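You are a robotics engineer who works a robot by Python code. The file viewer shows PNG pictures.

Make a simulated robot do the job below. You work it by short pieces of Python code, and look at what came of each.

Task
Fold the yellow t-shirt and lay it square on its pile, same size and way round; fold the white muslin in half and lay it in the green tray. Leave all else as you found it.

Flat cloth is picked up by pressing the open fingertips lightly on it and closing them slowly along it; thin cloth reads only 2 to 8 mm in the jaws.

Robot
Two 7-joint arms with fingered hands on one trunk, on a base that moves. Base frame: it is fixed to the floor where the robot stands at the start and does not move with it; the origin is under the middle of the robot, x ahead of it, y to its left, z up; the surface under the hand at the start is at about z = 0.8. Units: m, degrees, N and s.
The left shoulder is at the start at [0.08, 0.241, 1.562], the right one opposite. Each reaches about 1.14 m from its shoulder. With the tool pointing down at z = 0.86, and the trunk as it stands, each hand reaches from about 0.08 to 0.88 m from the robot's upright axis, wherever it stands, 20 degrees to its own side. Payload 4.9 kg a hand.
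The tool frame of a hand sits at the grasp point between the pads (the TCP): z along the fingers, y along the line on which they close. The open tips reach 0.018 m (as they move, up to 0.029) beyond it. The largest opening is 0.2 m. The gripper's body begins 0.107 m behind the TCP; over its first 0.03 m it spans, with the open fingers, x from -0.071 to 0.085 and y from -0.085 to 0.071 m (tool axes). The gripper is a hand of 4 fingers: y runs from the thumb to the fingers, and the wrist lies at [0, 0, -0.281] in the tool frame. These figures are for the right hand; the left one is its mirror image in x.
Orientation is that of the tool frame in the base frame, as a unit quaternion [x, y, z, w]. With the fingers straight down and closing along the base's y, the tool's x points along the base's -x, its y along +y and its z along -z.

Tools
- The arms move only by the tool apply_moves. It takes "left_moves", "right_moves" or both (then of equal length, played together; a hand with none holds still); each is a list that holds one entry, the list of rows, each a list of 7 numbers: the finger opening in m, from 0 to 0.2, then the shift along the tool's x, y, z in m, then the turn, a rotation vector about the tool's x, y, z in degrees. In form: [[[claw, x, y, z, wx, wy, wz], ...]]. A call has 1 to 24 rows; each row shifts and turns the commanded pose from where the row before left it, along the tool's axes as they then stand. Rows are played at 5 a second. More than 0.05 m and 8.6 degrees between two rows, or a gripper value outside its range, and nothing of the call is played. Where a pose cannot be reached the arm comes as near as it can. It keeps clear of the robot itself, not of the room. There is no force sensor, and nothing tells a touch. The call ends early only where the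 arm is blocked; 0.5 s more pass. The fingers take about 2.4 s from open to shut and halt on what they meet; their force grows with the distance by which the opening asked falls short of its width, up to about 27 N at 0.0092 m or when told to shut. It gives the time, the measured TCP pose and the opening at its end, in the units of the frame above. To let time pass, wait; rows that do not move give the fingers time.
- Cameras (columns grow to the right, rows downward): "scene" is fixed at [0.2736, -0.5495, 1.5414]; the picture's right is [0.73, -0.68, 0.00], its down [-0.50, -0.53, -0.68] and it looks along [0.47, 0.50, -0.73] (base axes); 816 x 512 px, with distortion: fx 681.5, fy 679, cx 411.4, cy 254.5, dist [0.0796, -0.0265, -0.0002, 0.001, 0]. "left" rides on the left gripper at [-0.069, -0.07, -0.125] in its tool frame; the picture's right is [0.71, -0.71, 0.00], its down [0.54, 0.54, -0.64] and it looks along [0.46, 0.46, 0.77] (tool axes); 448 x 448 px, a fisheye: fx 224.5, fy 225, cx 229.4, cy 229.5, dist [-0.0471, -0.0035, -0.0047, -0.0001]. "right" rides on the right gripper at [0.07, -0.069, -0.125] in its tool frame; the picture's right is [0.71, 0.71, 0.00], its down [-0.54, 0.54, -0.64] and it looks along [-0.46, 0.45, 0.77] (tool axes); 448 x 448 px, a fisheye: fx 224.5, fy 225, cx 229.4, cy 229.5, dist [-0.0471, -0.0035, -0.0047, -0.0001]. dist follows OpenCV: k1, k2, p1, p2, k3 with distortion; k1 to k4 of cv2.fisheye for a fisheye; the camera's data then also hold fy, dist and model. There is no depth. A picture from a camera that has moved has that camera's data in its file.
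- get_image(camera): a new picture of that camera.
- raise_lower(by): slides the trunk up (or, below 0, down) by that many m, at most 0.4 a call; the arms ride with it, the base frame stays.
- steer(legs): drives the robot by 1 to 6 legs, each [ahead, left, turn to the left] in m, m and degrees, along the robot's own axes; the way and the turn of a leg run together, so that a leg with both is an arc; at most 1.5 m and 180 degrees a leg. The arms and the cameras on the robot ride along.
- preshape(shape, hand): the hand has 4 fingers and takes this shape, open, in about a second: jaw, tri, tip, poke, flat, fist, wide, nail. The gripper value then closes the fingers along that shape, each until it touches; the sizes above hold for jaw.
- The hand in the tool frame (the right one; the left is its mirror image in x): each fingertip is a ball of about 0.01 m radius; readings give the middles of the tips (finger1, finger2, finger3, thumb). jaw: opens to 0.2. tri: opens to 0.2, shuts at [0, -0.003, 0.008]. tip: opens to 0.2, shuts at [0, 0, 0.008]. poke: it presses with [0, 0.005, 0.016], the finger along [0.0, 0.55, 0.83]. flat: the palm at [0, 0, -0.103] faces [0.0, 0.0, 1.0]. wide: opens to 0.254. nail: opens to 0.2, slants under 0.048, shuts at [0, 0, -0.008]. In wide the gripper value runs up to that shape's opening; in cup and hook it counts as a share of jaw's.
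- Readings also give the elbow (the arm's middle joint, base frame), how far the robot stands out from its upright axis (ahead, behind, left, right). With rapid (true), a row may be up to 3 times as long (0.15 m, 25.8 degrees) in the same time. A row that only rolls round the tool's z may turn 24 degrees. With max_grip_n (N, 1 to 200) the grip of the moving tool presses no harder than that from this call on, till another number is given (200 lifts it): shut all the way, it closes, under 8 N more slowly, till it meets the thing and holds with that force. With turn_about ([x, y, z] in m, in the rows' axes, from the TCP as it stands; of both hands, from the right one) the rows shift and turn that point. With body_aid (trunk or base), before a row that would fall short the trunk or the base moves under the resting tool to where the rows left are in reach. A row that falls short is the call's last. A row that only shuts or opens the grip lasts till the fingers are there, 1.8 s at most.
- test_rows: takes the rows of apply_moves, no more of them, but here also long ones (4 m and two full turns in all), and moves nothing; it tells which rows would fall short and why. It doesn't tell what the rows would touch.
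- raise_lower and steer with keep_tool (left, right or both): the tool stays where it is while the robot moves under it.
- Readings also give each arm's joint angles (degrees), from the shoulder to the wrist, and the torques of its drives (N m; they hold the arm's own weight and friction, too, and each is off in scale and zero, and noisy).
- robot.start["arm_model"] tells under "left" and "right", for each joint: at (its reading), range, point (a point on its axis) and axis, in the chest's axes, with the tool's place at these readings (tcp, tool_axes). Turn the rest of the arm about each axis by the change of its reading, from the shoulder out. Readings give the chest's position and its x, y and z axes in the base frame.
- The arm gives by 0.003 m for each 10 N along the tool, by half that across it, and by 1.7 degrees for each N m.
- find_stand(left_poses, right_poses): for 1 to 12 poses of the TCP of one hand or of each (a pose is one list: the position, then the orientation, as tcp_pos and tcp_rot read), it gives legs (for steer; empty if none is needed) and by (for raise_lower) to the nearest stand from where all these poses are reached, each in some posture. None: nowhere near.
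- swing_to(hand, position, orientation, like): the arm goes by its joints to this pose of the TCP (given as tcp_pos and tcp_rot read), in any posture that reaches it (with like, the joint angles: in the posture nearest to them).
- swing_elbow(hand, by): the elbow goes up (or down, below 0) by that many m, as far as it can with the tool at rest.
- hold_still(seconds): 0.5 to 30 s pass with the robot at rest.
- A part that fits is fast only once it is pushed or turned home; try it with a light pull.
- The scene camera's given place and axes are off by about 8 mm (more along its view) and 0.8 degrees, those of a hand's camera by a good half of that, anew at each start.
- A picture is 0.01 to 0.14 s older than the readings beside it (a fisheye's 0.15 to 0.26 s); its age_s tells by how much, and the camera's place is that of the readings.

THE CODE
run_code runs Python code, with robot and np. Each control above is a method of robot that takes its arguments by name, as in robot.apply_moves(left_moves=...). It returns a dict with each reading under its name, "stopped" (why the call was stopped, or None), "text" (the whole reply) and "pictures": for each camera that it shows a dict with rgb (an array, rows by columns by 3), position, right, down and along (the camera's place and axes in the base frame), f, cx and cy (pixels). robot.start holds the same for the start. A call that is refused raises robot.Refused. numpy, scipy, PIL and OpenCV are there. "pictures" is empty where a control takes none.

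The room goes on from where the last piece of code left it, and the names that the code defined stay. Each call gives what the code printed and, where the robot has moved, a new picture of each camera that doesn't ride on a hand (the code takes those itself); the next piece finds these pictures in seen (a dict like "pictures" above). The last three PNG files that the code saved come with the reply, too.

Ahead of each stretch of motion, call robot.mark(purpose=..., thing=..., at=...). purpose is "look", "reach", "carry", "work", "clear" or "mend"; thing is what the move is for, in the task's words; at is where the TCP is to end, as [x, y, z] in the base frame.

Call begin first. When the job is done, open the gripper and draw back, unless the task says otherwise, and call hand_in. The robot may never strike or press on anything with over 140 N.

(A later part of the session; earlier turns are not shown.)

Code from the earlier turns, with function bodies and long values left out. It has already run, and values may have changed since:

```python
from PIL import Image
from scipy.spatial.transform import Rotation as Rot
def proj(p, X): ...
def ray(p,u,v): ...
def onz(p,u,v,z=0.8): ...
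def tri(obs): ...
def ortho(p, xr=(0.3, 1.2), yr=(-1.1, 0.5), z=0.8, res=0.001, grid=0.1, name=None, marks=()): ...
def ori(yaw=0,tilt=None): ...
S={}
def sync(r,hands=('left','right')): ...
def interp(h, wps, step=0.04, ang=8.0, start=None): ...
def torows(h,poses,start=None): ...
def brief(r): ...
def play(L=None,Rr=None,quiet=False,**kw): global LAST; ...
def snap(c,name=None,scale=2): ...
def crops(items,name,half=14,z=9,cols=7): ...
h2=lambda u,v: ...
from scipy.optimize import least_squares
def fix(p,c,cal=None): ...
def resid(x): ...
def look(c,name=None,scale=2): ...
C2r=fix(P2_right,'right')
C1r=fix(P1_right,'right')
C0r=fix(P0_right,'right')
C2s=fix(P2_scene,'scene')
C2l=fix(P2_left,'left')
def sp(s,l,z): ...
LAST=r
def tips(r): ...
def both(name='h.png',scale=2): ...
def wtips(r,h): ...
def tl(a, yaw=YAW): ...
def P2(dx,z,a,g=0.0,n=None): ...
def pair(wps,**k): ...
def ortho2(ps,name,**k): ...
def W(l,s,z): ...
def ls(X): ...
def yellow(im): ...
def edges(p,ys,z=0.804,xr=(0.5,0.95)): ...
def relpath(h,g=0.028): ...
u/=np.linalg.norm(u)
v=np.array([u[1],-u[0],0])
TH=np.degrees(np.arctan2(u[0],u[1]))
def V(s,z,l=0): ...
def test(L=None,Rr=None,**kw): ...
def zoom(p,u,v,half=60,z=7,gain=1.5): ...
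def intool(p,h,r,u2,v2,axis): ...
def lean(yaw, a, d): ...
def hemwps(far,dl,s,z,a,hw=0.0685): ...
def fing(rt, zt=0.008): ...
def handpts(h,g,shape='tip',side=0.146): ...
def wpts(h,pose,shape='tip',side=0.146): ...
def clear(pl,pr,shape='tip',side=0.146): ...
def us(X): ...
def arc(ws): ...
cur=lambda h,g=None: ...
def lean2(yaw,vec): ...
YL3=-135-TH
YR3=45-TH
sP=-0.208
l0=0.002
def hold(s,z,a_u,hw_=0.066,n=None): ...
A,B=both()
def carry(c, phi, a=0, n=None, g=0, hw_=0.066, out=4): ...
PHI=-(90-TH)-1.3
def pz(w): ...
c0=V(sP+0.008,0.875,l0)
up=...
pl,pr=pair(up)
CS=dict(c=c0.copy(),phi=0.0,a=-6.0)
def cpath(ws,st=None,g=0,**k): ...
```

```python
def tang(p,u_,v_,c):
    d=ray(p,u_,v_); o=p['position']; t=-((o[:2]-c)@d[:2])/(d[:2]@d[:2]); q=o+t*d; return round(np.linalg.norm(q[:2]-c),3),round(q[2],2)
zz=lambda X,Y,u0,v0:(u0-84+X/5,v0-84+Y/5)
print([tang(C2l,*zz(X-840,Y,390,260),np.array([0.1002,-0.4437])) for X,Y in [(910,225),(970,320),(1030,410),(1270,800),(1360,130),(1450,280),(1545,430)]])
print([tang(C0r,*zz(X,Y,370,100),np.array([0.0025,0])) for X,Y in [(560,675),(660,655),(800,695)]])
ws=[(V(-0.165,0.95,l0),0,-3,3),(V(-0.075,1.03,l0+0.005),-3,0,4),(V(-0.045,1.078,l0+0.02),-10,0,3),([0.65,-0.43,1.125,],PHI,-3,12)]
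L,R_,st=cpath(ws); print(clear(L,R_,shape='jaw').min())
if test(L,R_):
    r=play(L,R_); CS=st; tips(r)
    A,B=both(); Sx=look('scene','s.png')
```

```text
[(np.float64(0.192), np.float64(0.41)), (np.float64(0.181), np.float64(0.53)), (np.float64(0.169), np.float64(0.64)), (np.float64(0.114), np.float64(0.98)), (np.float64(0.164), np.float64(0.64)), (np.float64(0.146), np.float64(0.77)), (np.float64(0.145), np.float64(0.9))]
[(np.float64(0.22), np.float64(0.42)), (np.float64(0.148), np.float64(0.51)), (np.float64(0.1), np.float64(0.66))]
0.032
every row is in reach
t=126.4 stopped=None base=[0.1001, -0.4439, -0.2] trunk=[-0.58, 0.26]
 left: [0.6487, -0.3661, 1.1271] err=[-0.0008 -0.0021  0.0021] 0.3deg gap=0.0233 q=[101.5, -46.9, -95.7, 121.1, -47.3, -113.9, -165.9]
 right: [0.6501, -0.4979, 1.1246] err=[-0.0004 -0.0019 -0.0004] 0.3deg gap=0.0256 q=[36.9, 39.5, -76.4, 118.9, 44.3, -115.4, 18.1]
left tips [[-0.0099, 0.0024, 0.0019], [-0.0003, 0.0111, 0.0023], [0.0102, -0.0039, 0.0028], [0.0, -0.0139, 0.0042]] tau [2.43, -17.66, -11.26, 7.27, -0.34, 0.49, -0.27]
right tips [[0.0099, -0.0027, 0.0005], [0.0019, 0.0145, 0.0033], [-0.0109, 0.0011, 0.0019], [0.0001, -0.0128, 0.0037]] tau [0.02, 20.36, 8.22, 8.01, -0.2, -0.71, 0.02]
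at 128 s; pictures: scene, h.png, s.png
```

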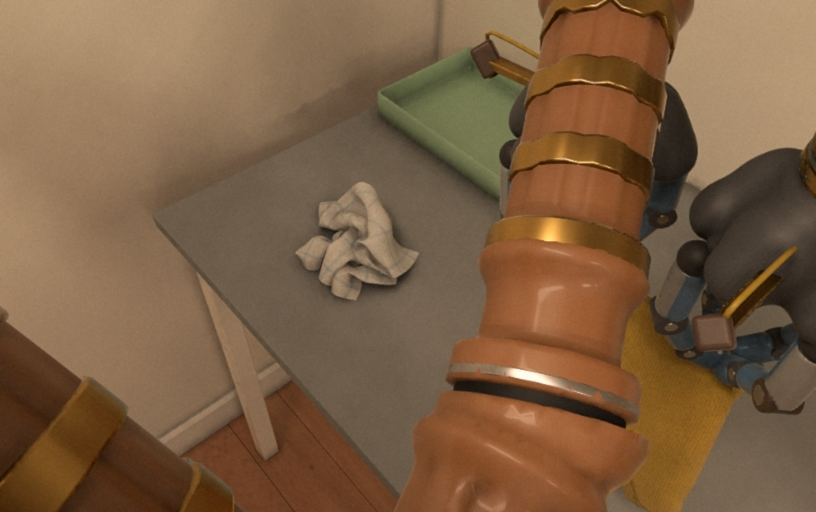

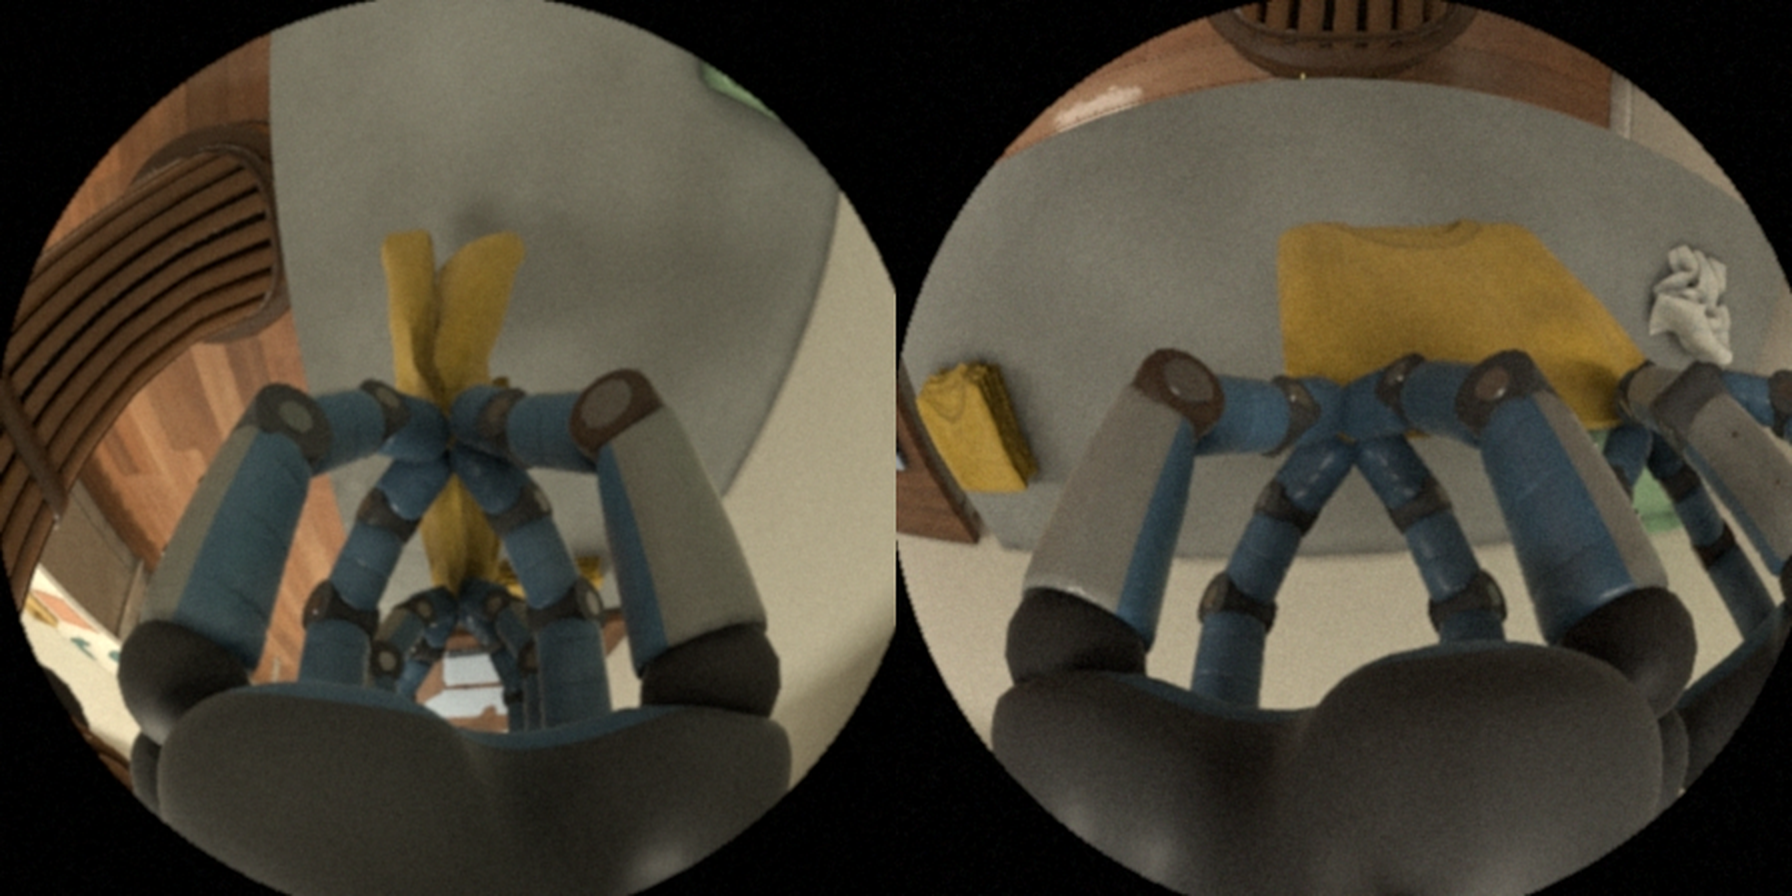

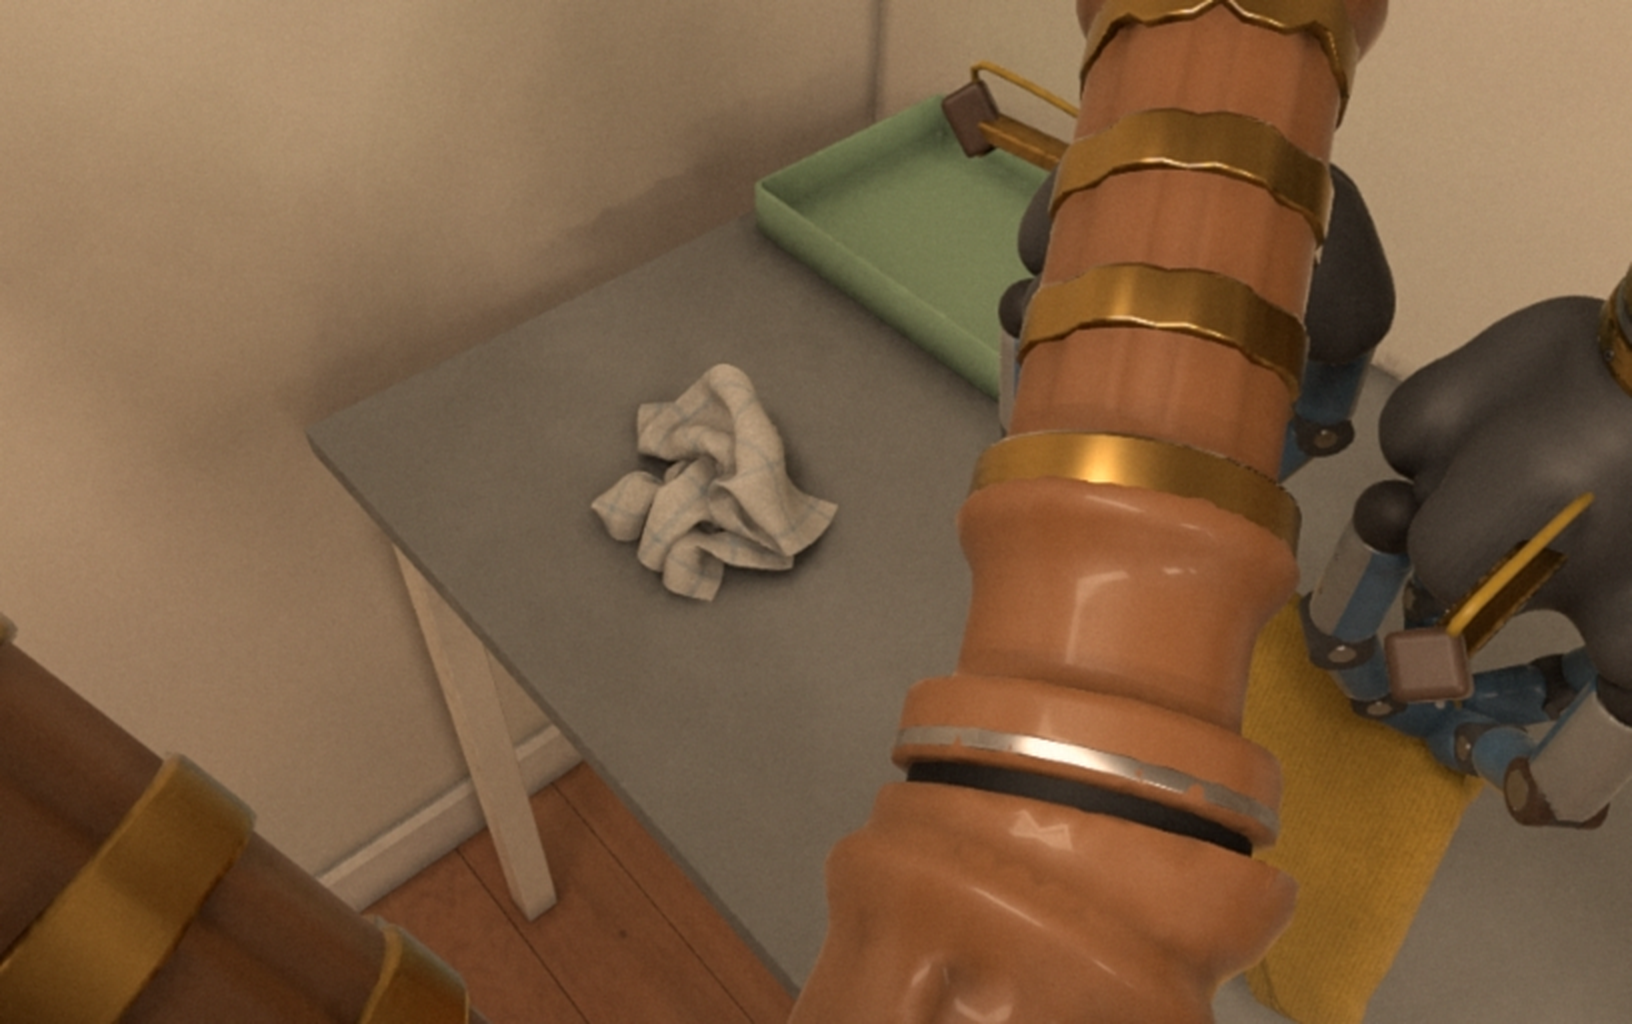

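```python
def onplane(p,u_,v_,axis,val):
    d=ray(p,u_,v_); t=(val-p['position'][axis])/d[axis]; return np.round(p['position']+t*d,3)
print(LAST['left_elbow'],LAST['right_elbow'],A['position'],B['position'])
for q in [(383,243),(428,232),(440,268),(480,236),(522,245)]: print(q,onplane(A,*h2(*q),1,-0.348))
print(tri([(A,*h2(385,242)),(B,*h2(1525-896,226))]))
Image.fromarray(np.hstack([zoom(A,225,165,half=70,z=6),zoom(B,260,150,half=105,z=4)])).save('c.png')
for bx in (0.17,):
  for aend in (12,15):
    d=np.array([0.10-bx,0.606,0])
    L,R_,_=cpath([([0.73,-1.05,1.09]+d,PHI,-2,2),([0.80,-1.05,1.03]+d,PHI,3,3),([0.935,-1.052,0.895]+d,PHI,aend,6)])
    print(bx,aend); test(L,R_)
```

```text
[0.283, -0.519, 1.26] [0.433, -0.83, 1.223] [ 0.64734    -0.26021154  1.24450273] [ 0.5487376  -0.5034478   1.24632948]
(383, 243) [ 0.61  -0.348  0.925]
(428, 232) [ 0.642 -0.348  0.902]
(440, 268) [ 0.649 -0.348  0.992]
(480, 236) [ 0.68  -0.348  0.921]
(522, 245) [ 0.707 -0.348  0.946]
(array([ 0.61307576, -0.34790385,  0.92587108]), array([0.0018, 0.0018]))
0.17 12
left hand would fall short: row 4, 5, 6, 7, 8, 9, 10, 11 (row 4: joint 1 at its end (1 is at the shoulder); short by 0.021 m and 1.0 degrees; another posture of the arm reaches the last pose; with body_aid the robot looks for a place from which the rows are in reach)
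left fingertips at the last pose, as now bent (base frame): [[0.855, -0.375, 0.897], [0.856, -0.388, 0.897], [0.873, -0.385, 0.894], [0.873, -0.371, 0.891]]
right fingertips at the last pose, as now bent (base frame): [[0.855, -0.508, 0.896], [0.872, -0.502, 0.891], [0.872, -0.52, 0.89], [0.854, -0.522, 0.893]]
0.17 15
left hand would fall short: row 4, 5, 6, 7, 8, 9, 10, 11 (row 4: joint 1 at its end (1 is at the shoulder); short by 0.021 m and 1.0 degrees; the last pose is in reach with the trunk moved by -0.05 m; with body_aid the robot looks for a place from which the rows are in reach)
right hand would fall short: row 11 (row 11: the arm is stretched; short by 0.005 m and 0.0 degrees; the last pose is in reach with the trunk moved by -0.05 m; with body_aid the robot looks for a place from which the rows are in reach)
left fingertips at the last pose, as now bent (base frame): [[0.855, -0.375, 0.898], [0.856, -0.388, 0.897], [0.873, -0.385, 0.893], [0.873, -0.371, 0.89]]
right fingertips at the last pose, as now bent (base frame): [[0.855, -0.508, 0.896], [0.872, -0.502, 0.89], [0.872, -0.52, 0.89], [0.854, -0.522, 0.893]]
at 128 s; pictures: scene, c.png
```

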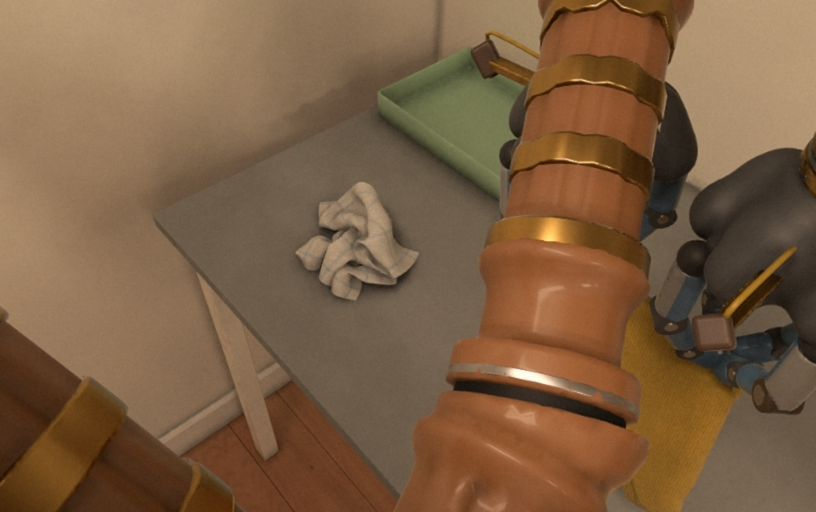

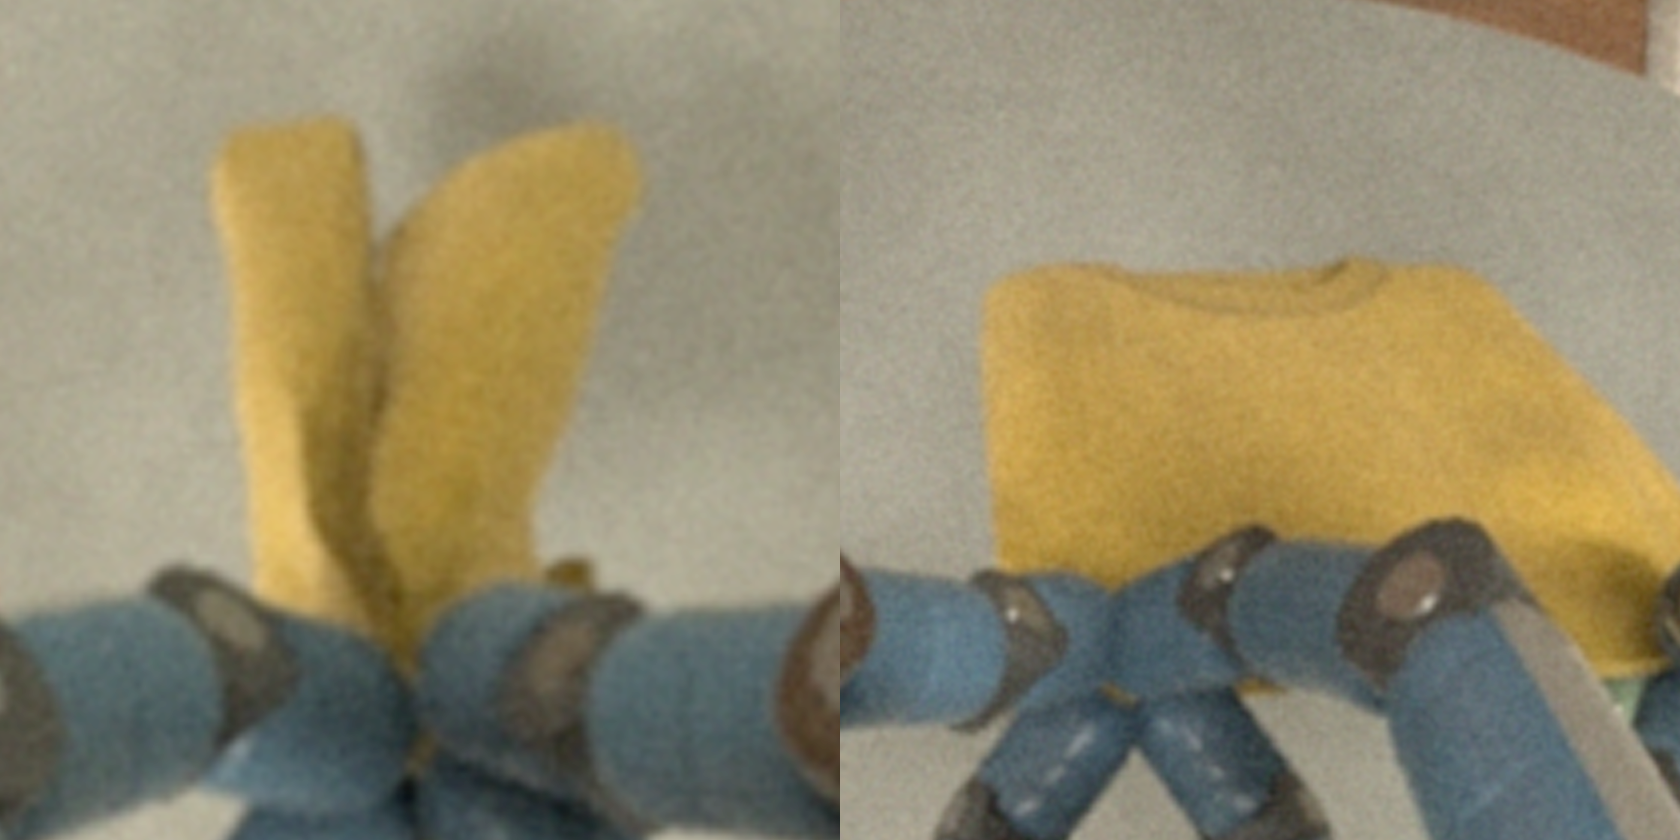

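```python
AM=robot.start['arm_model']
def fk(h,q):
    m=AM[h]; Rm=np.eye(3); t=np.zeros(3); pts=[]
    for i in range(7):
        a=np.array(m['axis'][i]); a=a/np.linalg.norm(a); p=np.array(m['point'][i]); pts.append(Rm@p+t)
        Ri=Rot.from_rotvec(a*np.radians(q[i]-m['at'][i])).as_matrix()
        t=t+Rm@(p-Ri@p); Rm=Rm@Ri
    return Rm@np.array(m['tcp'])+t, Rm@np.array(m['tool_axes']).T, np.array(pts)
def chest(r): return np.array(r['chest position']), np.array(r['chest axes']).T
cp,cR_=chest(LAST)
for h in ('left','right'):
    p,Rm,pts=fk(h,LAST[h+'_joint angles']); print(h,cp+cR_@p,LAST[h+'_tcp_pos'],cp+cR_@pts[3],LAST[h+'_elbow'])
def ik(h,p,Rm,q0,fix=None):
    lo,hi=np.array(AM[h]['range']).T; q0=np.clip(q0,lo+1e-3,hi-1e-3)
    def f(q):
        a,b,_=fk(h,q); r=np.r_[(a-p)*1000,np.degrees(Rot.from_matrix(Rm.T@b).as_rotvec())*3,(q-q0)*0.003]
        return r if fix is None else np.r_[r,(q[fix[0]]-fix[1])*3]
    s=least_squares(f,q0,bounds=(lo,hi)); return s.x,np.linalg.norm(np.delete(s.fun,range(6,13)))
Rt=S['left']['R'].as_matrix()
for dz,dx in ((0.25,0.0),(0.25,0.07),(0.15,0.07),(0.20,0.07),(0.2,0.1)):
    p=S['left']['p']-cp-[dx,0,dz]; q=np.array(LAST['left_joint angles']); out=[]
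    for q2 in range(-40,41,10):
        q,e=ik('left',p,Rt,q,(1,q2)); out.append(f"{q2}:{q[0]:.0f},{q[2]:.0f},{q[5]:.0f},{q[6]:.0f}"+('' if e<1 else f'(x{e:.0f})'))
    print(dz,dx,' | '.join(out))
```

```text
left [ 0.6440058  -0.36519468  1.12917874] [0.6487, -0.3661, 1.1271] [ 0.28275098 -0.51936612  1.25985244] [0.283, -0.519, 1.26]
right [ 0.6458001  -0.49651817  1.12701454] [0.6501, -0.4979, 1.1246] [ 0.43248494 -0.83080644  1.2234062 ] [0.433, -0.83, 1.223]
0.25 0.0 -40:96,-75,-85,-159 | -30:92,-81,-91,-150 | -20:90,-89,-94,-140 | -10:94,-103,-97,-129 | 0:107,-123,-95,-120(x10) | 10:52,-77,-95,-109 | 20:56,-91,-92,-98 | 30:54,-99,-88,-89 | 40:50,-105,-81,-80
0.25 0.07 -40:82,-64,-86,-159 | -30:74,-66,-91,-149 | -20:63,-65,-95,-138 | -10:41,-53,-97,-125 | 0:-20,0,-100,-116(x13) | 10:-107,98,-103,-129(x21) | 20:-107,108,-98,-140(x12) | 30:-106,114,-91,-149 | 40:-98,116,-86,-159
0.15 0.07 -40:82,-71,-99,-159 | -30:76,-74,-105,-149 | -20:70,-75,-109,-138 | -10:58,-71,-111,-127 | 0:-20,-0,-113,-115(x6) | 10:-107,95,-114,-128(x10) | 20:-107,102,-110,-139(x4) | 30:-104,106,-105,-149 | 40:-98,109,-99,-159
0.2 0.07 -40:81,-67,-93,-159 | -30:74,-69,-98,-149 | -20:65,-69,-102,-138 | -10:47,-60,-104,-126 | 0:-20,0,-106,-116(x11) | 10:-107,97,-109,-129(x17) | 20:-107,105,-104,-140(x9) | 30:-106,111,-98,-149 | 40:-99,113,-93,-159
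0.2 0.1 -40:75,-62,-93,-158 | -30:66,-63,-98,-147 | -20:53,-59,-102,-135 | -10:17,-34,-104,-121 | 0:-21,0,-108,-114(x19) | 10:-22,0,-112,-114(x44) | 20:-107,107,-107,-142(x24) | 30:-107,113,-100,-151(x12) | 40:-105,118,-93,-158
at 128 s; pictures: none, as the robot has not moved
```

```python
d=np.array([0.10-0.17,0.606,0])
for x1,z1,a1 in ((0.58,1.10,-20),(0.56,1.09,-25),(0.60,1.09,-28)):
    l,_=carry([x1,-0.43,z1],PHI,a1); p=l[0]-cp; q=np.array(LAST['left_joint angles']); out=[]
    for q1 in range(100,-21,-20):
        q,e=ik('left',p,l[1].as_matrix(),q,(0,q1)); out.append(f"{q1}:{q[1]:.0f},{q[2]:.0f},{q[3]:.0f},{q[5]:.0f},{q[6]:.0f}"+('' if e<1 else f'(x{e:.0f})'))
    print(x1,z1,a1,' | '.join(out))
    L,R_,_=cpath([([x1,-0.43,z1],PHI,a1,5),([0.70,-1.05,1.10]+d,PHI,-17,4),([0.80,-1.05,1.03]+d,PHI,-7,4),([0.935,-1.052,0.895]+d,PHI,12,6)])
    test(L,R_)
```

```text
0.58 1.1 -20 100:-55,-76,133,-100,-172(x47) | 80:-56,-70,137,-90,-172(x5) | 60:-23,-72,137,-107,-140 | 40:-10,-59,137,-111,-125 | 20:-7,-42,137,-112,-120 | 0:-5,-23,137,-112,-117 | -20:-5,-4,137,-113,-115
left hand would fall short: row 14, 15, 16, 17, 18, 19 (row 14: joint 1 at its end (1 is at the shoulder); short by 0.032 m and 3.0 degrees; another posture of the arm reaches the last pose; with body_aid the robot looks for a place from which the rows are in reach)
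left fingertips at the last pose, as now bent (base frame): [[0.855, -0.375, 0.897], [0.856, -0.388, 0.896], [0.873, -0.385, 0.894], [0.873, -0.371, 0.891]]
right fingertips at the last pose, as now bent (base frame): [[0.855, -0.508, 0.896], [0.872, -0.502, 0.891], [0.872, -0.52, 0.89], [0.854, -0.522, 0.893]]
0.56 1.09 -25 100:-59,-70,135,-93,-172(x62) | 80:-58,-64,139,-85,-172(x20) | 60:-42,-62,141,-91,-156 | 40:-24,-55,141,-99,-136 | 20:-16,-41,141,-102,-125 | 0:-13,-24,141,-104,-119 | -20:-12,-7,141,-104,-114
left hand would fall short: row 5, 13, 14, 15, 16, 17, 18, 19 (row 5: the arm would meet the robot's body; short by 0.017 m and 4.0 degrees; another posture of the arm reaches the last pose; with body_aid the robot looks for a place from which the rows are in reach)
left fingertips at the last pose, as now bent (base frame): [[0.855, -0.375, 0.897], [0.856, -0.388, 0.897], [0.873, -0.385, 0.894], [0.873, -0.371, 0.891]]
right fingertips at the last pose, as now bent (base frame): [[0.855, -0.508, 0.896], [0.872, -0.502, 0.89], [0.872, -0.52, 0.89], [0.854, -0.522, 0.893]]
0.6 1.09 -28 100:-57,-72,132,-91,-172(x54) | 80:-56,-66,136,-82,-172(x12) | 60:-34,-65,137,-91,-150 | 40:-18,-56,137,-97,-132 | 20:-12,-40,137,-99,-123 | 0:-10,-23,137,-100,-119 | -20:-9,-5,137,-101,-115
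left hand would fall short: row 5 (row 5: the arm would meet the robot's body; short by 0.005 m and 2.0 degrees; another posture of the arm reaches the last pose; with body_aid the robot looks for a place from which the rows are in reach)
left fingertips at the last pose, as now bent (base frame): [[0.855, -0.375, 0.897], [0.856, -0.388, 0.897], [0.873, -0.385, 0.894], [0.873, -0.371, 0.891]]
right fingertips at the last pose, as now bent (base frame): [[0.855, -0.508, 0.896], [0.872, -0.502, 0.891], [0.872, -0.52, 0.891], [0.854, -0.522, 0.893]]
at 128 s; pictures: scene
```

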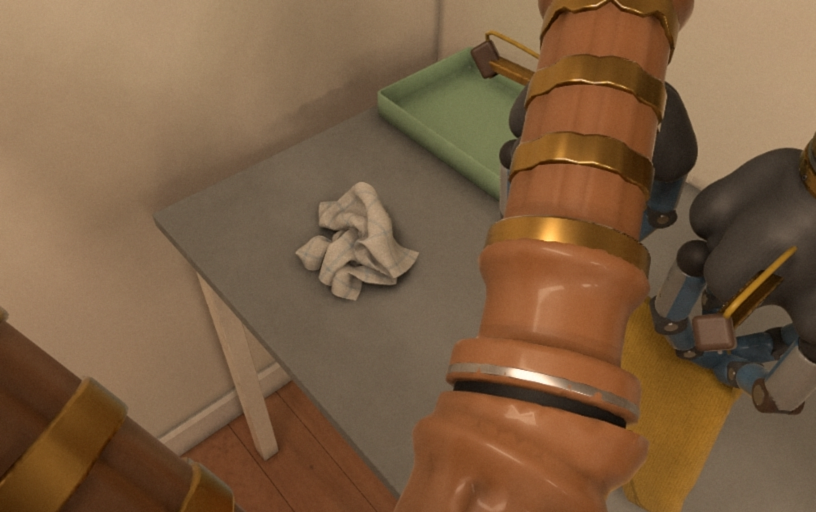

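```python
x1,z1,a1=0.62,1.105,-26
l,_=carry([x1,-0.43,z1],PHI,a1); p=l[0]-cp; q=np.array(LAST['left_joint angles']); out=[]
for q1 in range(80,-21,-20):
    q,e=ik('left',p,l[1].as_matrix(),q,(0,q1)); out.append(f"{q1}:{q[1]:.0f},{q[2]:.0f},{q[3]:.0f},{q[5]:.0f},{q[6]:.0f},z{(cp+fk('left',q)[2][3])[2]:.3f}"+('' if e<1 else f'(x{e:.0f})'))
print(' | '.join(out))
L,R_,st=cpath([([x1,-0.43,z1],PHI,a1,5)])
if test(L,R_):
    robot.mark(purpose='mend',thing='yellow t-shirt',at=[x1,-0.364,z1])
    r=play(L,R_); CS=st; print(r['left_elbow'])
    r=robot.swing_elbow(hand='left',by=-0.2); LAST=r; brief(r); print(r['left_elbow'],r['stopped'])
    L,R_,_=cpath([([0.70,-1.05,1.10]+d,PHI,-19,2),([0.80,-1.05,1.03]+d,PHI,-7,4),([0.935,-1.052,0.895]+d,PHI,12,6)]); test(L,R_)
    A,B=both()
```

```text
80:-55,-70,135,-85,-172,z1.292(x1) | 60:-19,-73,135,-102,-136,z1.136 | 40:-8,-59,135,-105,-124,z1.117 | 20:-5,-41,135,-105,-120,z1.114 | 0:-4,-22,135,-106,-118,z1.114 | -20:-4,-3,135,-106,-116,z1.113
every row is in reach
t=129.1 stopped=None base=[0.1001, -0.4438, -0.2] trunk=[-0.58, 0.26]
 left: [0.6181, -0.3658, 1.1076] err=[-0.0014 -0.0018  0.0026] 0.1deg gap=0.0233 q=[72.5, -40.3, -73.2, 136.3, -28.3, -92.7, -157.8]
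 right: [0.6195, -0.4979, 1.1055] err=[-0.001  -0.0019  0.0005] 0.4deg gap=0.0256 q=[50.1, 46.6, -105.7, 133.9, 22.0, -100.6, 31.5]
[0.131, -0.483, 1.213]
t=131.7 stopped=None base=[0.1002, -0.4439, -0.3] trunk=[-0.58, 0.26]
 left: [0.6192, -0.3657, 1.1076] err=[-0.0003 -0.0017  0.0026] 0.1deg gap=0.0233 q=[44.1, -9.7, -63.0, 136.4, -12.0, -104.8, -125.4]
 right: [0.6197, -0.4976, 1.1048] err=[-0.0008 -0.0016 -0.0002] 0.3deg gap=0.0256 q=[50.2, 46.5, -105.8, 133.9, 22.0, -100.6, 31.4]
[0.164, -0.269, 1.118] None
every row is in reach
at 133 s; pictures: scene, h.png
```

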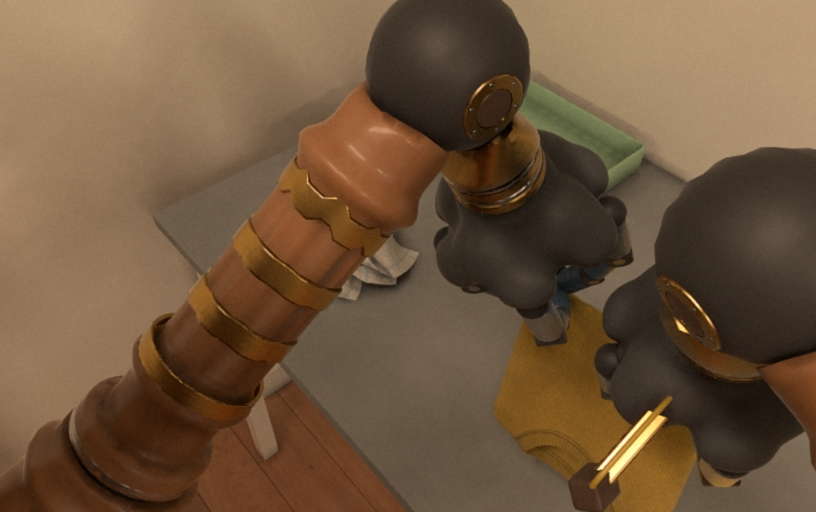

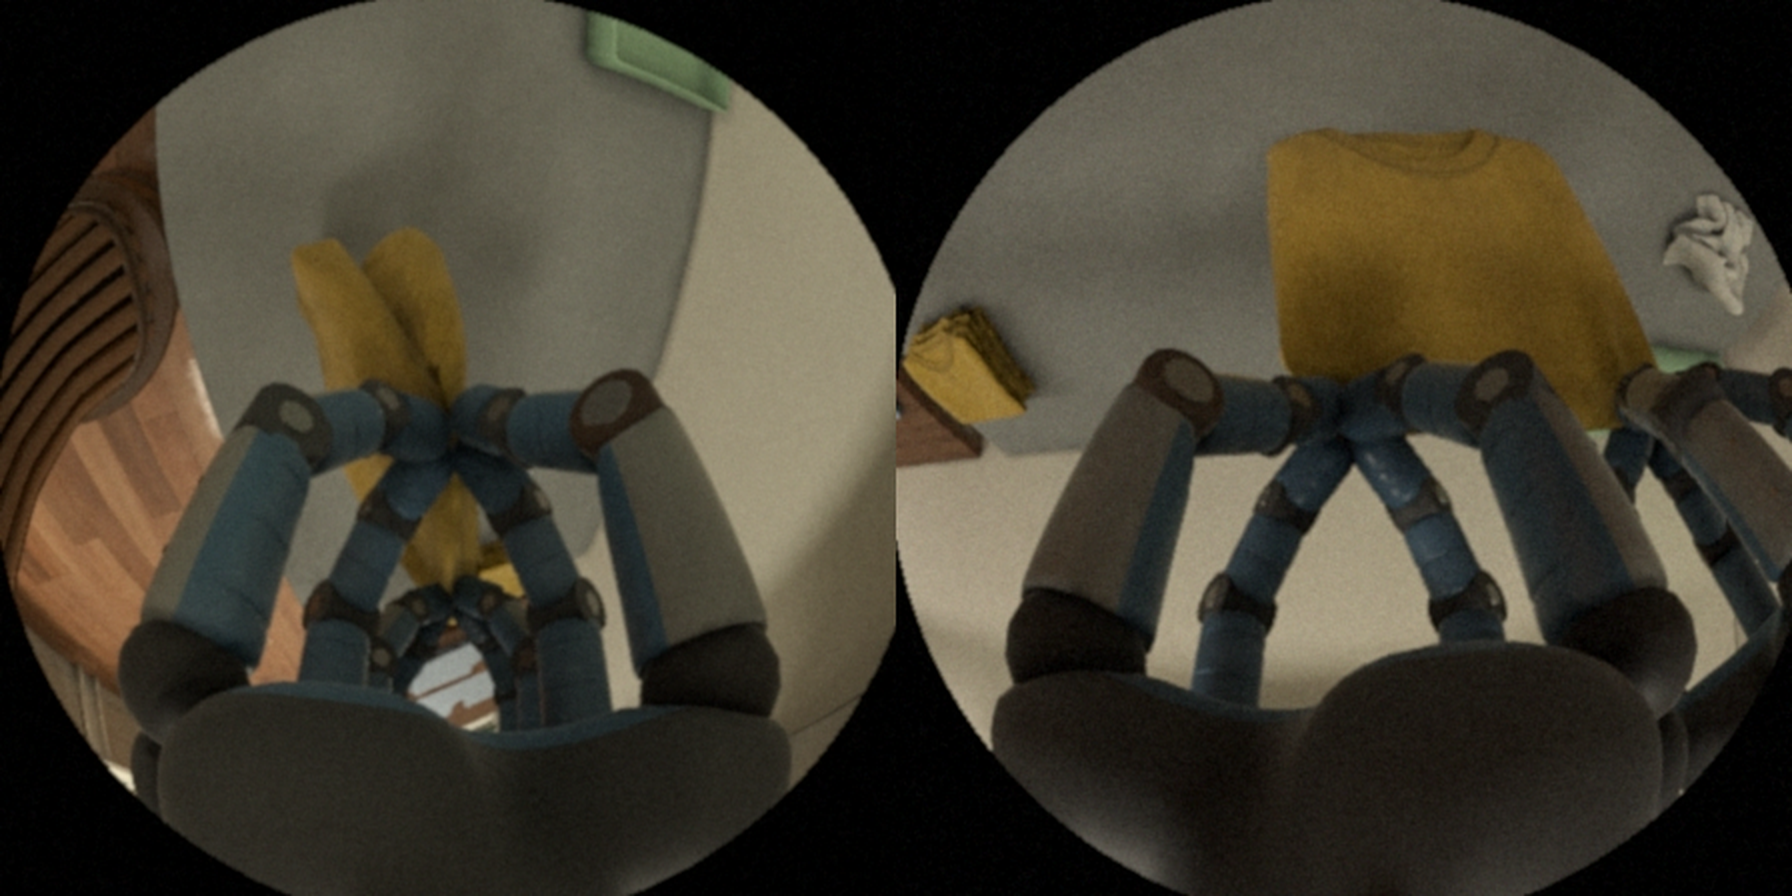

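```python
Sx=look('scene'); print(LAST['right_elbow'],LAST['stands out'])
ortho2([C1r,C2r],'o1.png',xr=(-0.6,0.9),yr=(-2.6,-0.4),z=0.0,res=0.003,grid=0.2)
Image.fromarray(np.hstack([zoom(Sx,570,430,half=105,z=4),zoom(B,260,110,half=105,z=4)])).save('c.png')
print(tri([(Sx,516,441),(B,*h2(1478-896,130))]),tri([(Sx,495,412),(A,*h2(292,255)),(B,*h2(1545-896,147))]))
for q in [(292,255),(335,240),(385,240),(412,228),(440,250)]: print(q,onplane(A,*h2(*q),1,-0.345))
```

```text
[0.408, -0.905, 1.246] [0.56, 0.3, 0.35, 0.54]
(array([ 0.63100124, -0.35940676,  0.80139088]), array([0.0021, 0.0021])) (array([ 0.59510413, -0.34614628,  0.89863833]), array([0.0007, 0.0003, 0.0006]))
(292, 255) [ 0.595 -0.345  0.903]
(335, 240) [ 0.629 -0.345  0.89 ]
(385, 240) [ 0.659 -0.345  0.918]
(412, 228) [ 0.687 -0.345  0.897]
(440, 250) [ 0.681 -0.345  0.962]
at 133 s; pictures: o1.png, c.png
```

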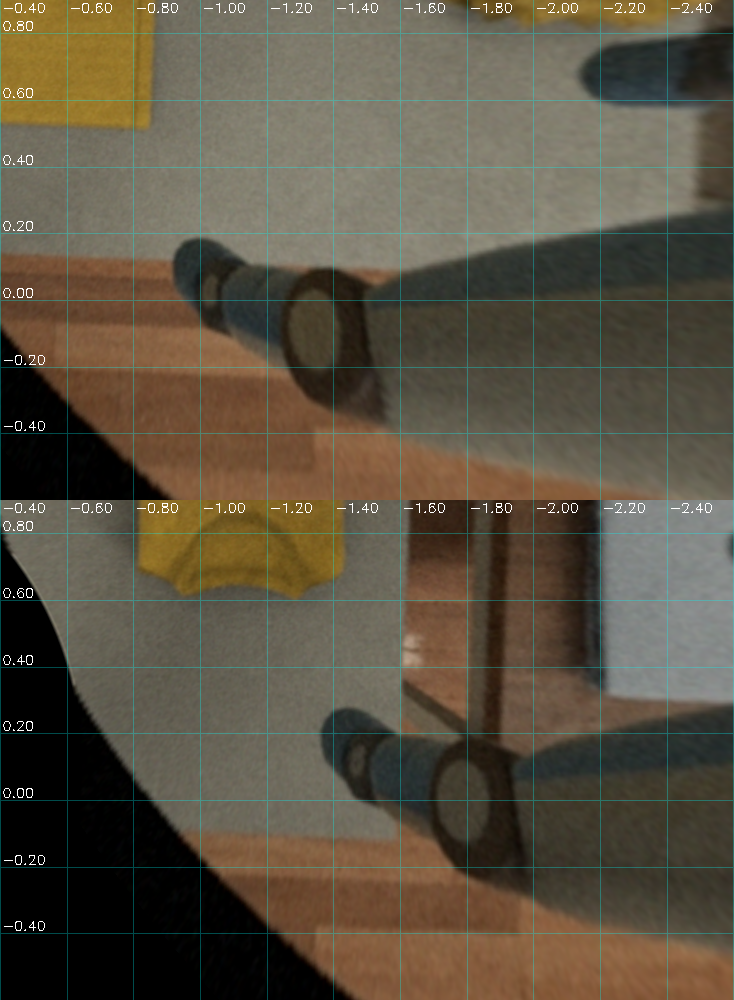

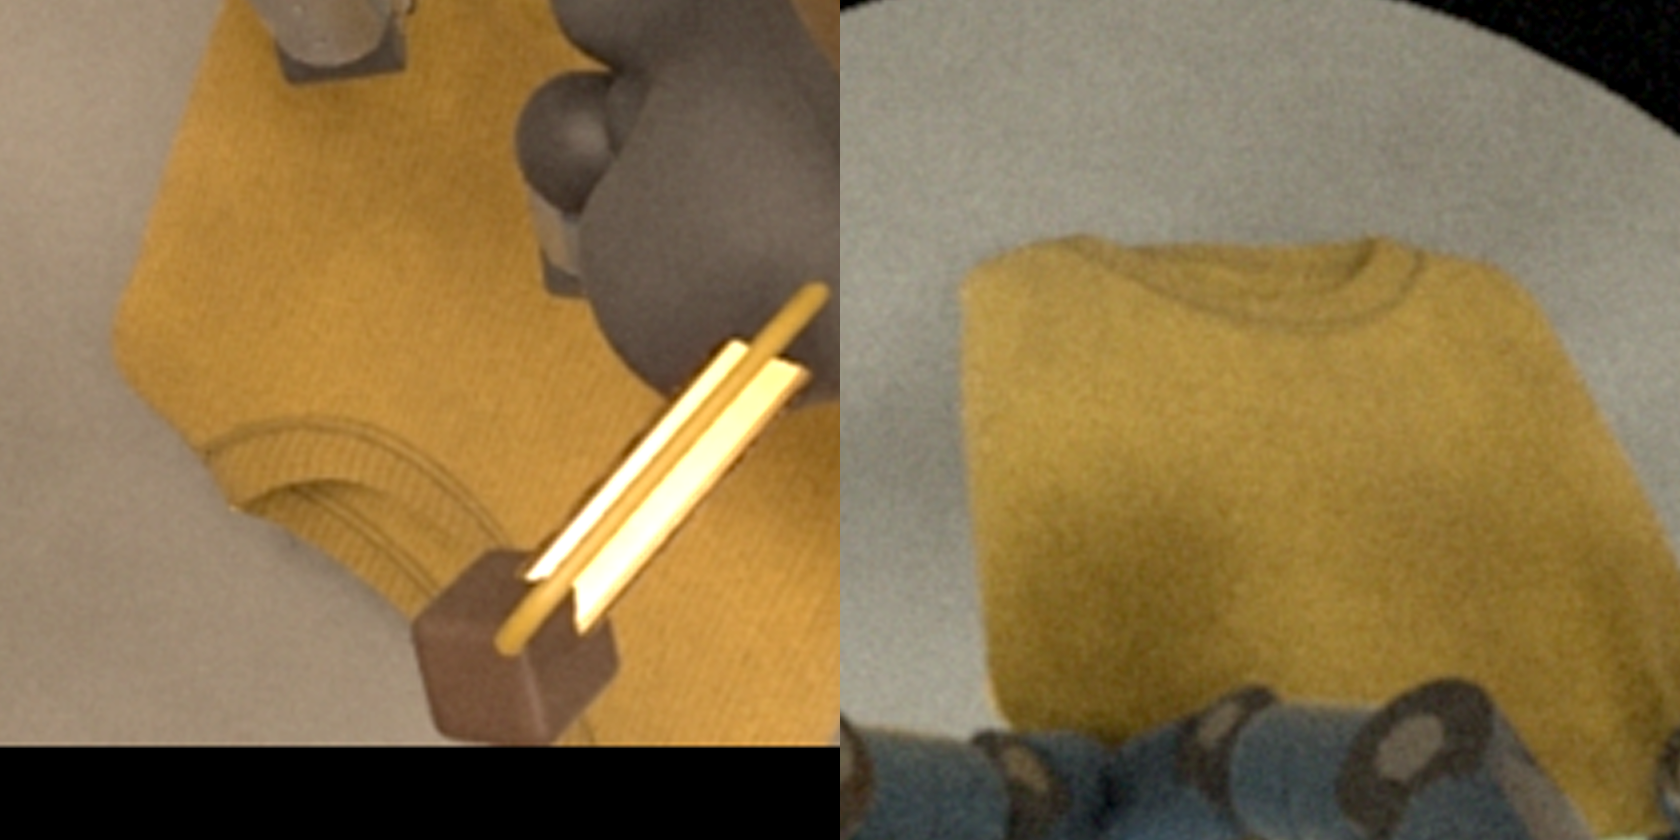

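```python
print(tri([(Sx,523,451.75),(B,290,64.5)]))
def drive(legs):
    global LAST
    b0=LAST['robot x, y, heading']; old={h:dict(S[h]) for h in S}; m0={h:(np.array(LAST[h+'_tcp_pos']),Rot.from_quat(LAST[h+'_tcp_rot'])) for h in S}
    r=robot.steer(legs=legs); LAST=r; b1=r['robot x, y, heading']
    for h in S:   # carry the commanded pose along with the measured one
        p1=np.array(r[h+'_tcp_pos']); Z=Rot.from_euler('z',b1[2]-b0[2],degrees=True)
        S[h]=dict(p=Z.apply(old[h]['p']-[b0[0],b0[1],0])+[b1[0],b1[1],0],R=Z*old[h]['R'],g=old[h]['g'])
    brief(r); return r
robot.mark(purpose='carry',thing='yellow t-shirt',at=[0.93,-0.985,0.895])
r=drive([[0.072,-0.60,0]])
CS['c']=(S['left']['p']+S['right']['p'])/2; print(CS)
A,B=both()
ortho2([A,B],'o1.png',xr=(0.6,1.05),yr=(-1.3,-0.8),z=0.861,res=0.0006,grid=0.05)
```

```text
(array([ 0.60597494, -0.38322888,  0.85284204]), array([0.0026, 0.0026]))
t=136.7 stopped=None base=[0.1567, -1.0372, -1.7] trunk=[-0.58, 0.26]
 left: [0.6805, -0.9703, 1.1072] err=[ 0.0027 -0.0003  0.0022] 0.3deg gap=0.0233 q=[44.3, -9.7, -62.9, 136.4, -11.9, -105.0, -125.6]
 right: [0.6774, -1.1028, 1.1053] err=[ 0.0018 -0.0008  0.0003] 0.3deg gap=0.0256 q=[49.9, 46.5, -105.7, 133.9, 22.1, -101.0, 31.5]
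{'c': array([ 0.67668444, -1.036004  ,  1.105     ]), 'phi': np.float64(-86.96124454937477), 'a': -26}
at 138 s; pictures: scene, h.png, o1.png
```

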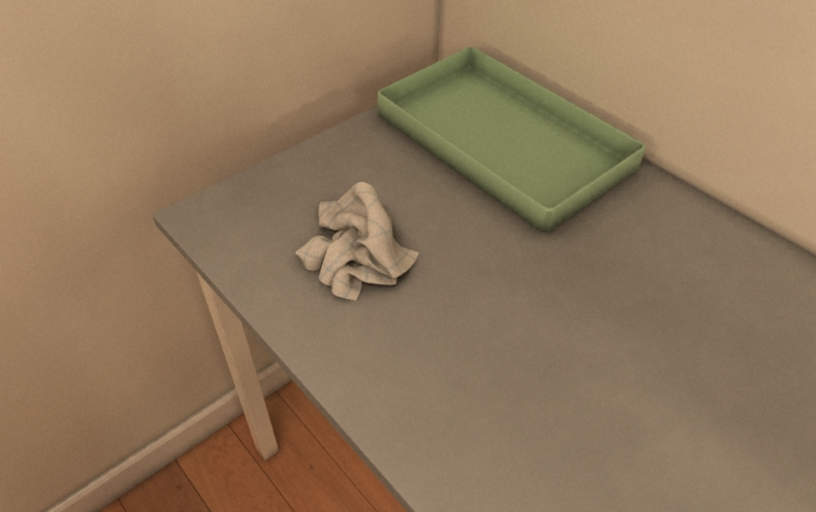

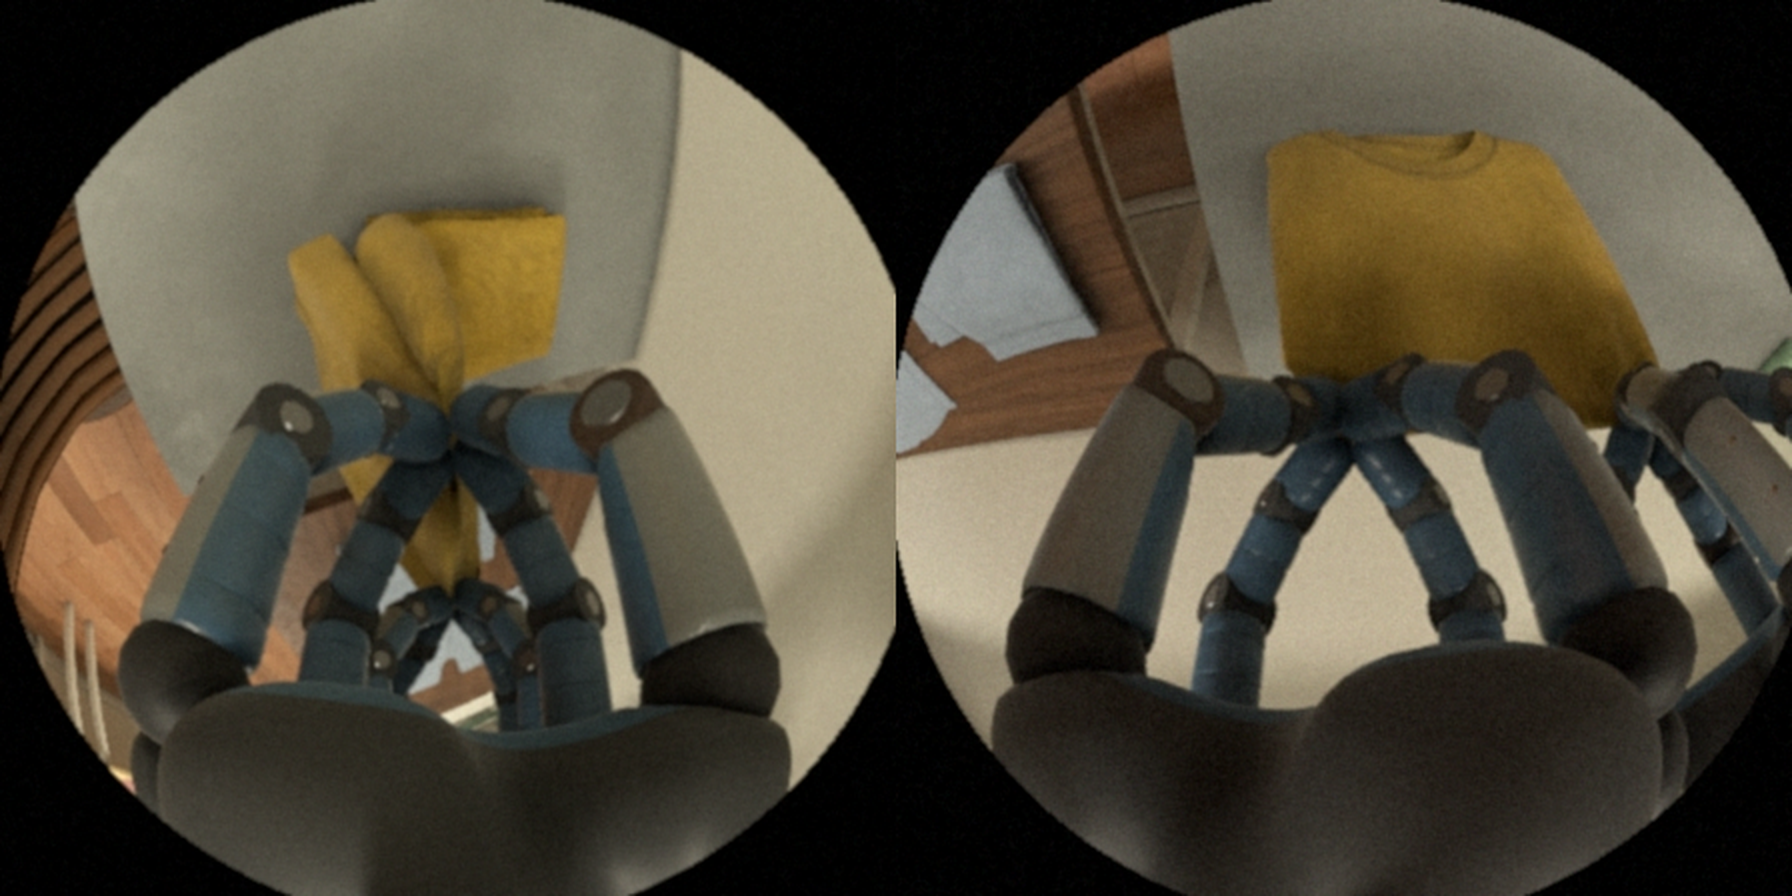

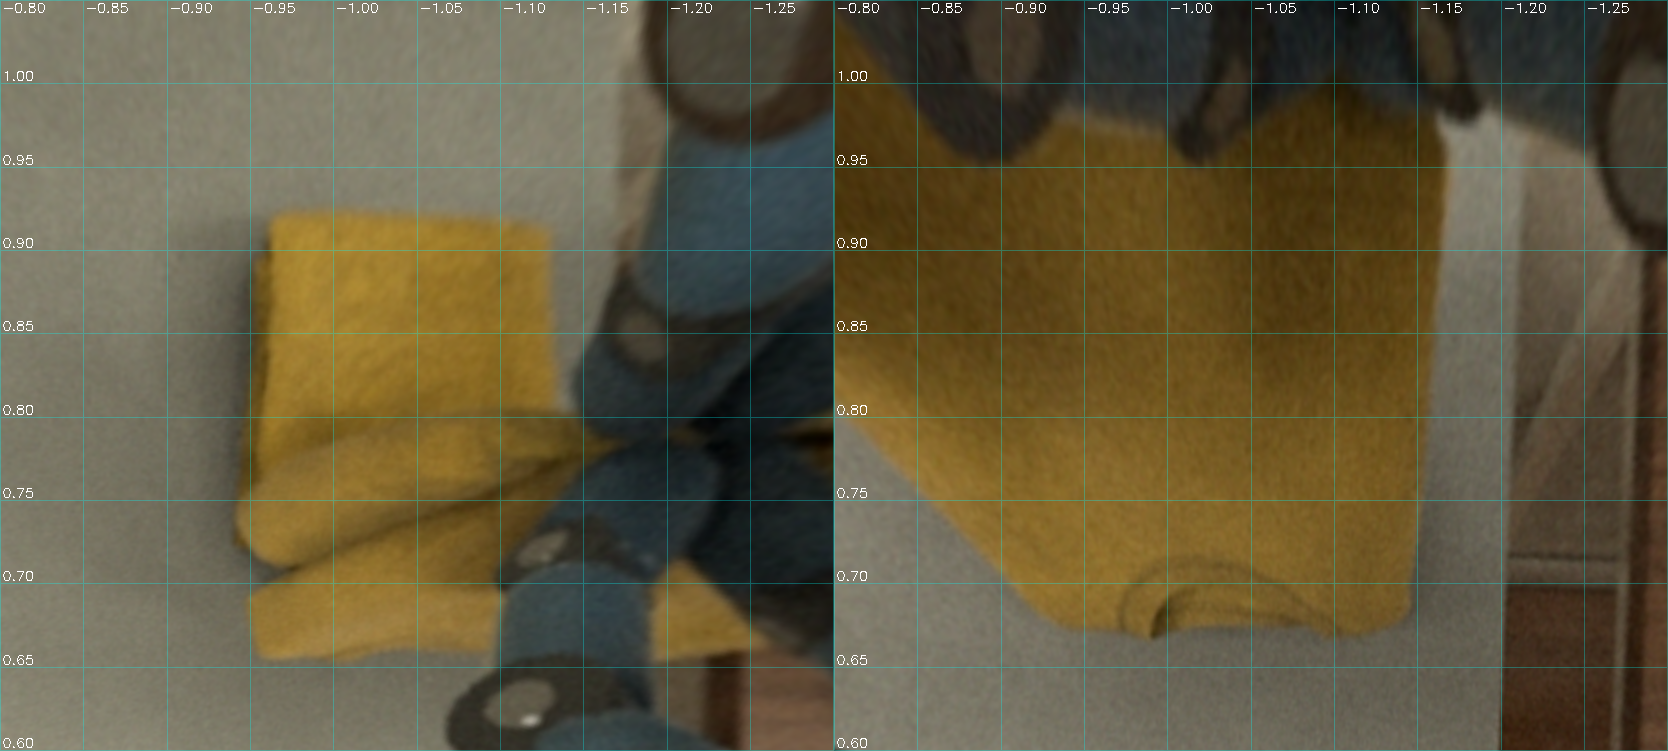

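```python
print('FR',tri([(A,*h2(549,356)),(C2r,*h2(571,357)),(C1r,*h2(453,622))]))
print('FL',tri([(A,*h2(566,217)),(C1r,*h2(512,563))]))
for q in [(289,262),(332,235),(357,240),(388,214),(420,230),(445,275)]: print(q,onplane(A,*h2(*q),1,-0.95),onplane(A,*h2(*q),1,-0.943))
CS['phi']=PHI-1.4
PH2=PHI-0.5; YC=-1.047
ws1=[([0.655,YC+0.002,1.066],PH2,-24,3),([0.72,YC+0.001,1.06],PH2,-18,3),([0.785,YC,1.03],PH2,-10,3)]
ws2=[([0.85,YC-0.001,0.98],PH2,0,3),([0.90,YC-0.002,0.925],PH2,8,3),([0.925,YC-0.003,0.893],PH2,12,2)]
L,R_,st=cpath(ws1+ws2); test(L,R_)
```

```text
FR (array([ 0.91745619, -1.13409445,  0.86154634]), array([0.0023, 0.0024, 0.0014]))
FL (array([ 0.92288935, -0.96467742,  0.86048958]), array([0.0002, 0.0002]))
(289, 262) [ 0.653 -0.95   0.906] [ 0.652 -0.943  0.93 ]
(332, 235) [ 0.693 -0.95   0.86 ] [ 0.689 -0.943  0.888]
(357, 240) [ 0.706 -0.95   0.894] [ 0.7   -0.943  0.919]
(388, 214) [ 0.752 -0.95   0.826] [ 0.742 -0.943  0.856]
(420, 230) [ 0.753 -0.95   0.901] [ 0.743 -0.943  0.926]
(445, 275) [ 0.727 -0.95   1.001] [ 0.72  -0.943  1.018]
every row is in reach
at 138 s; pictures: scene
```

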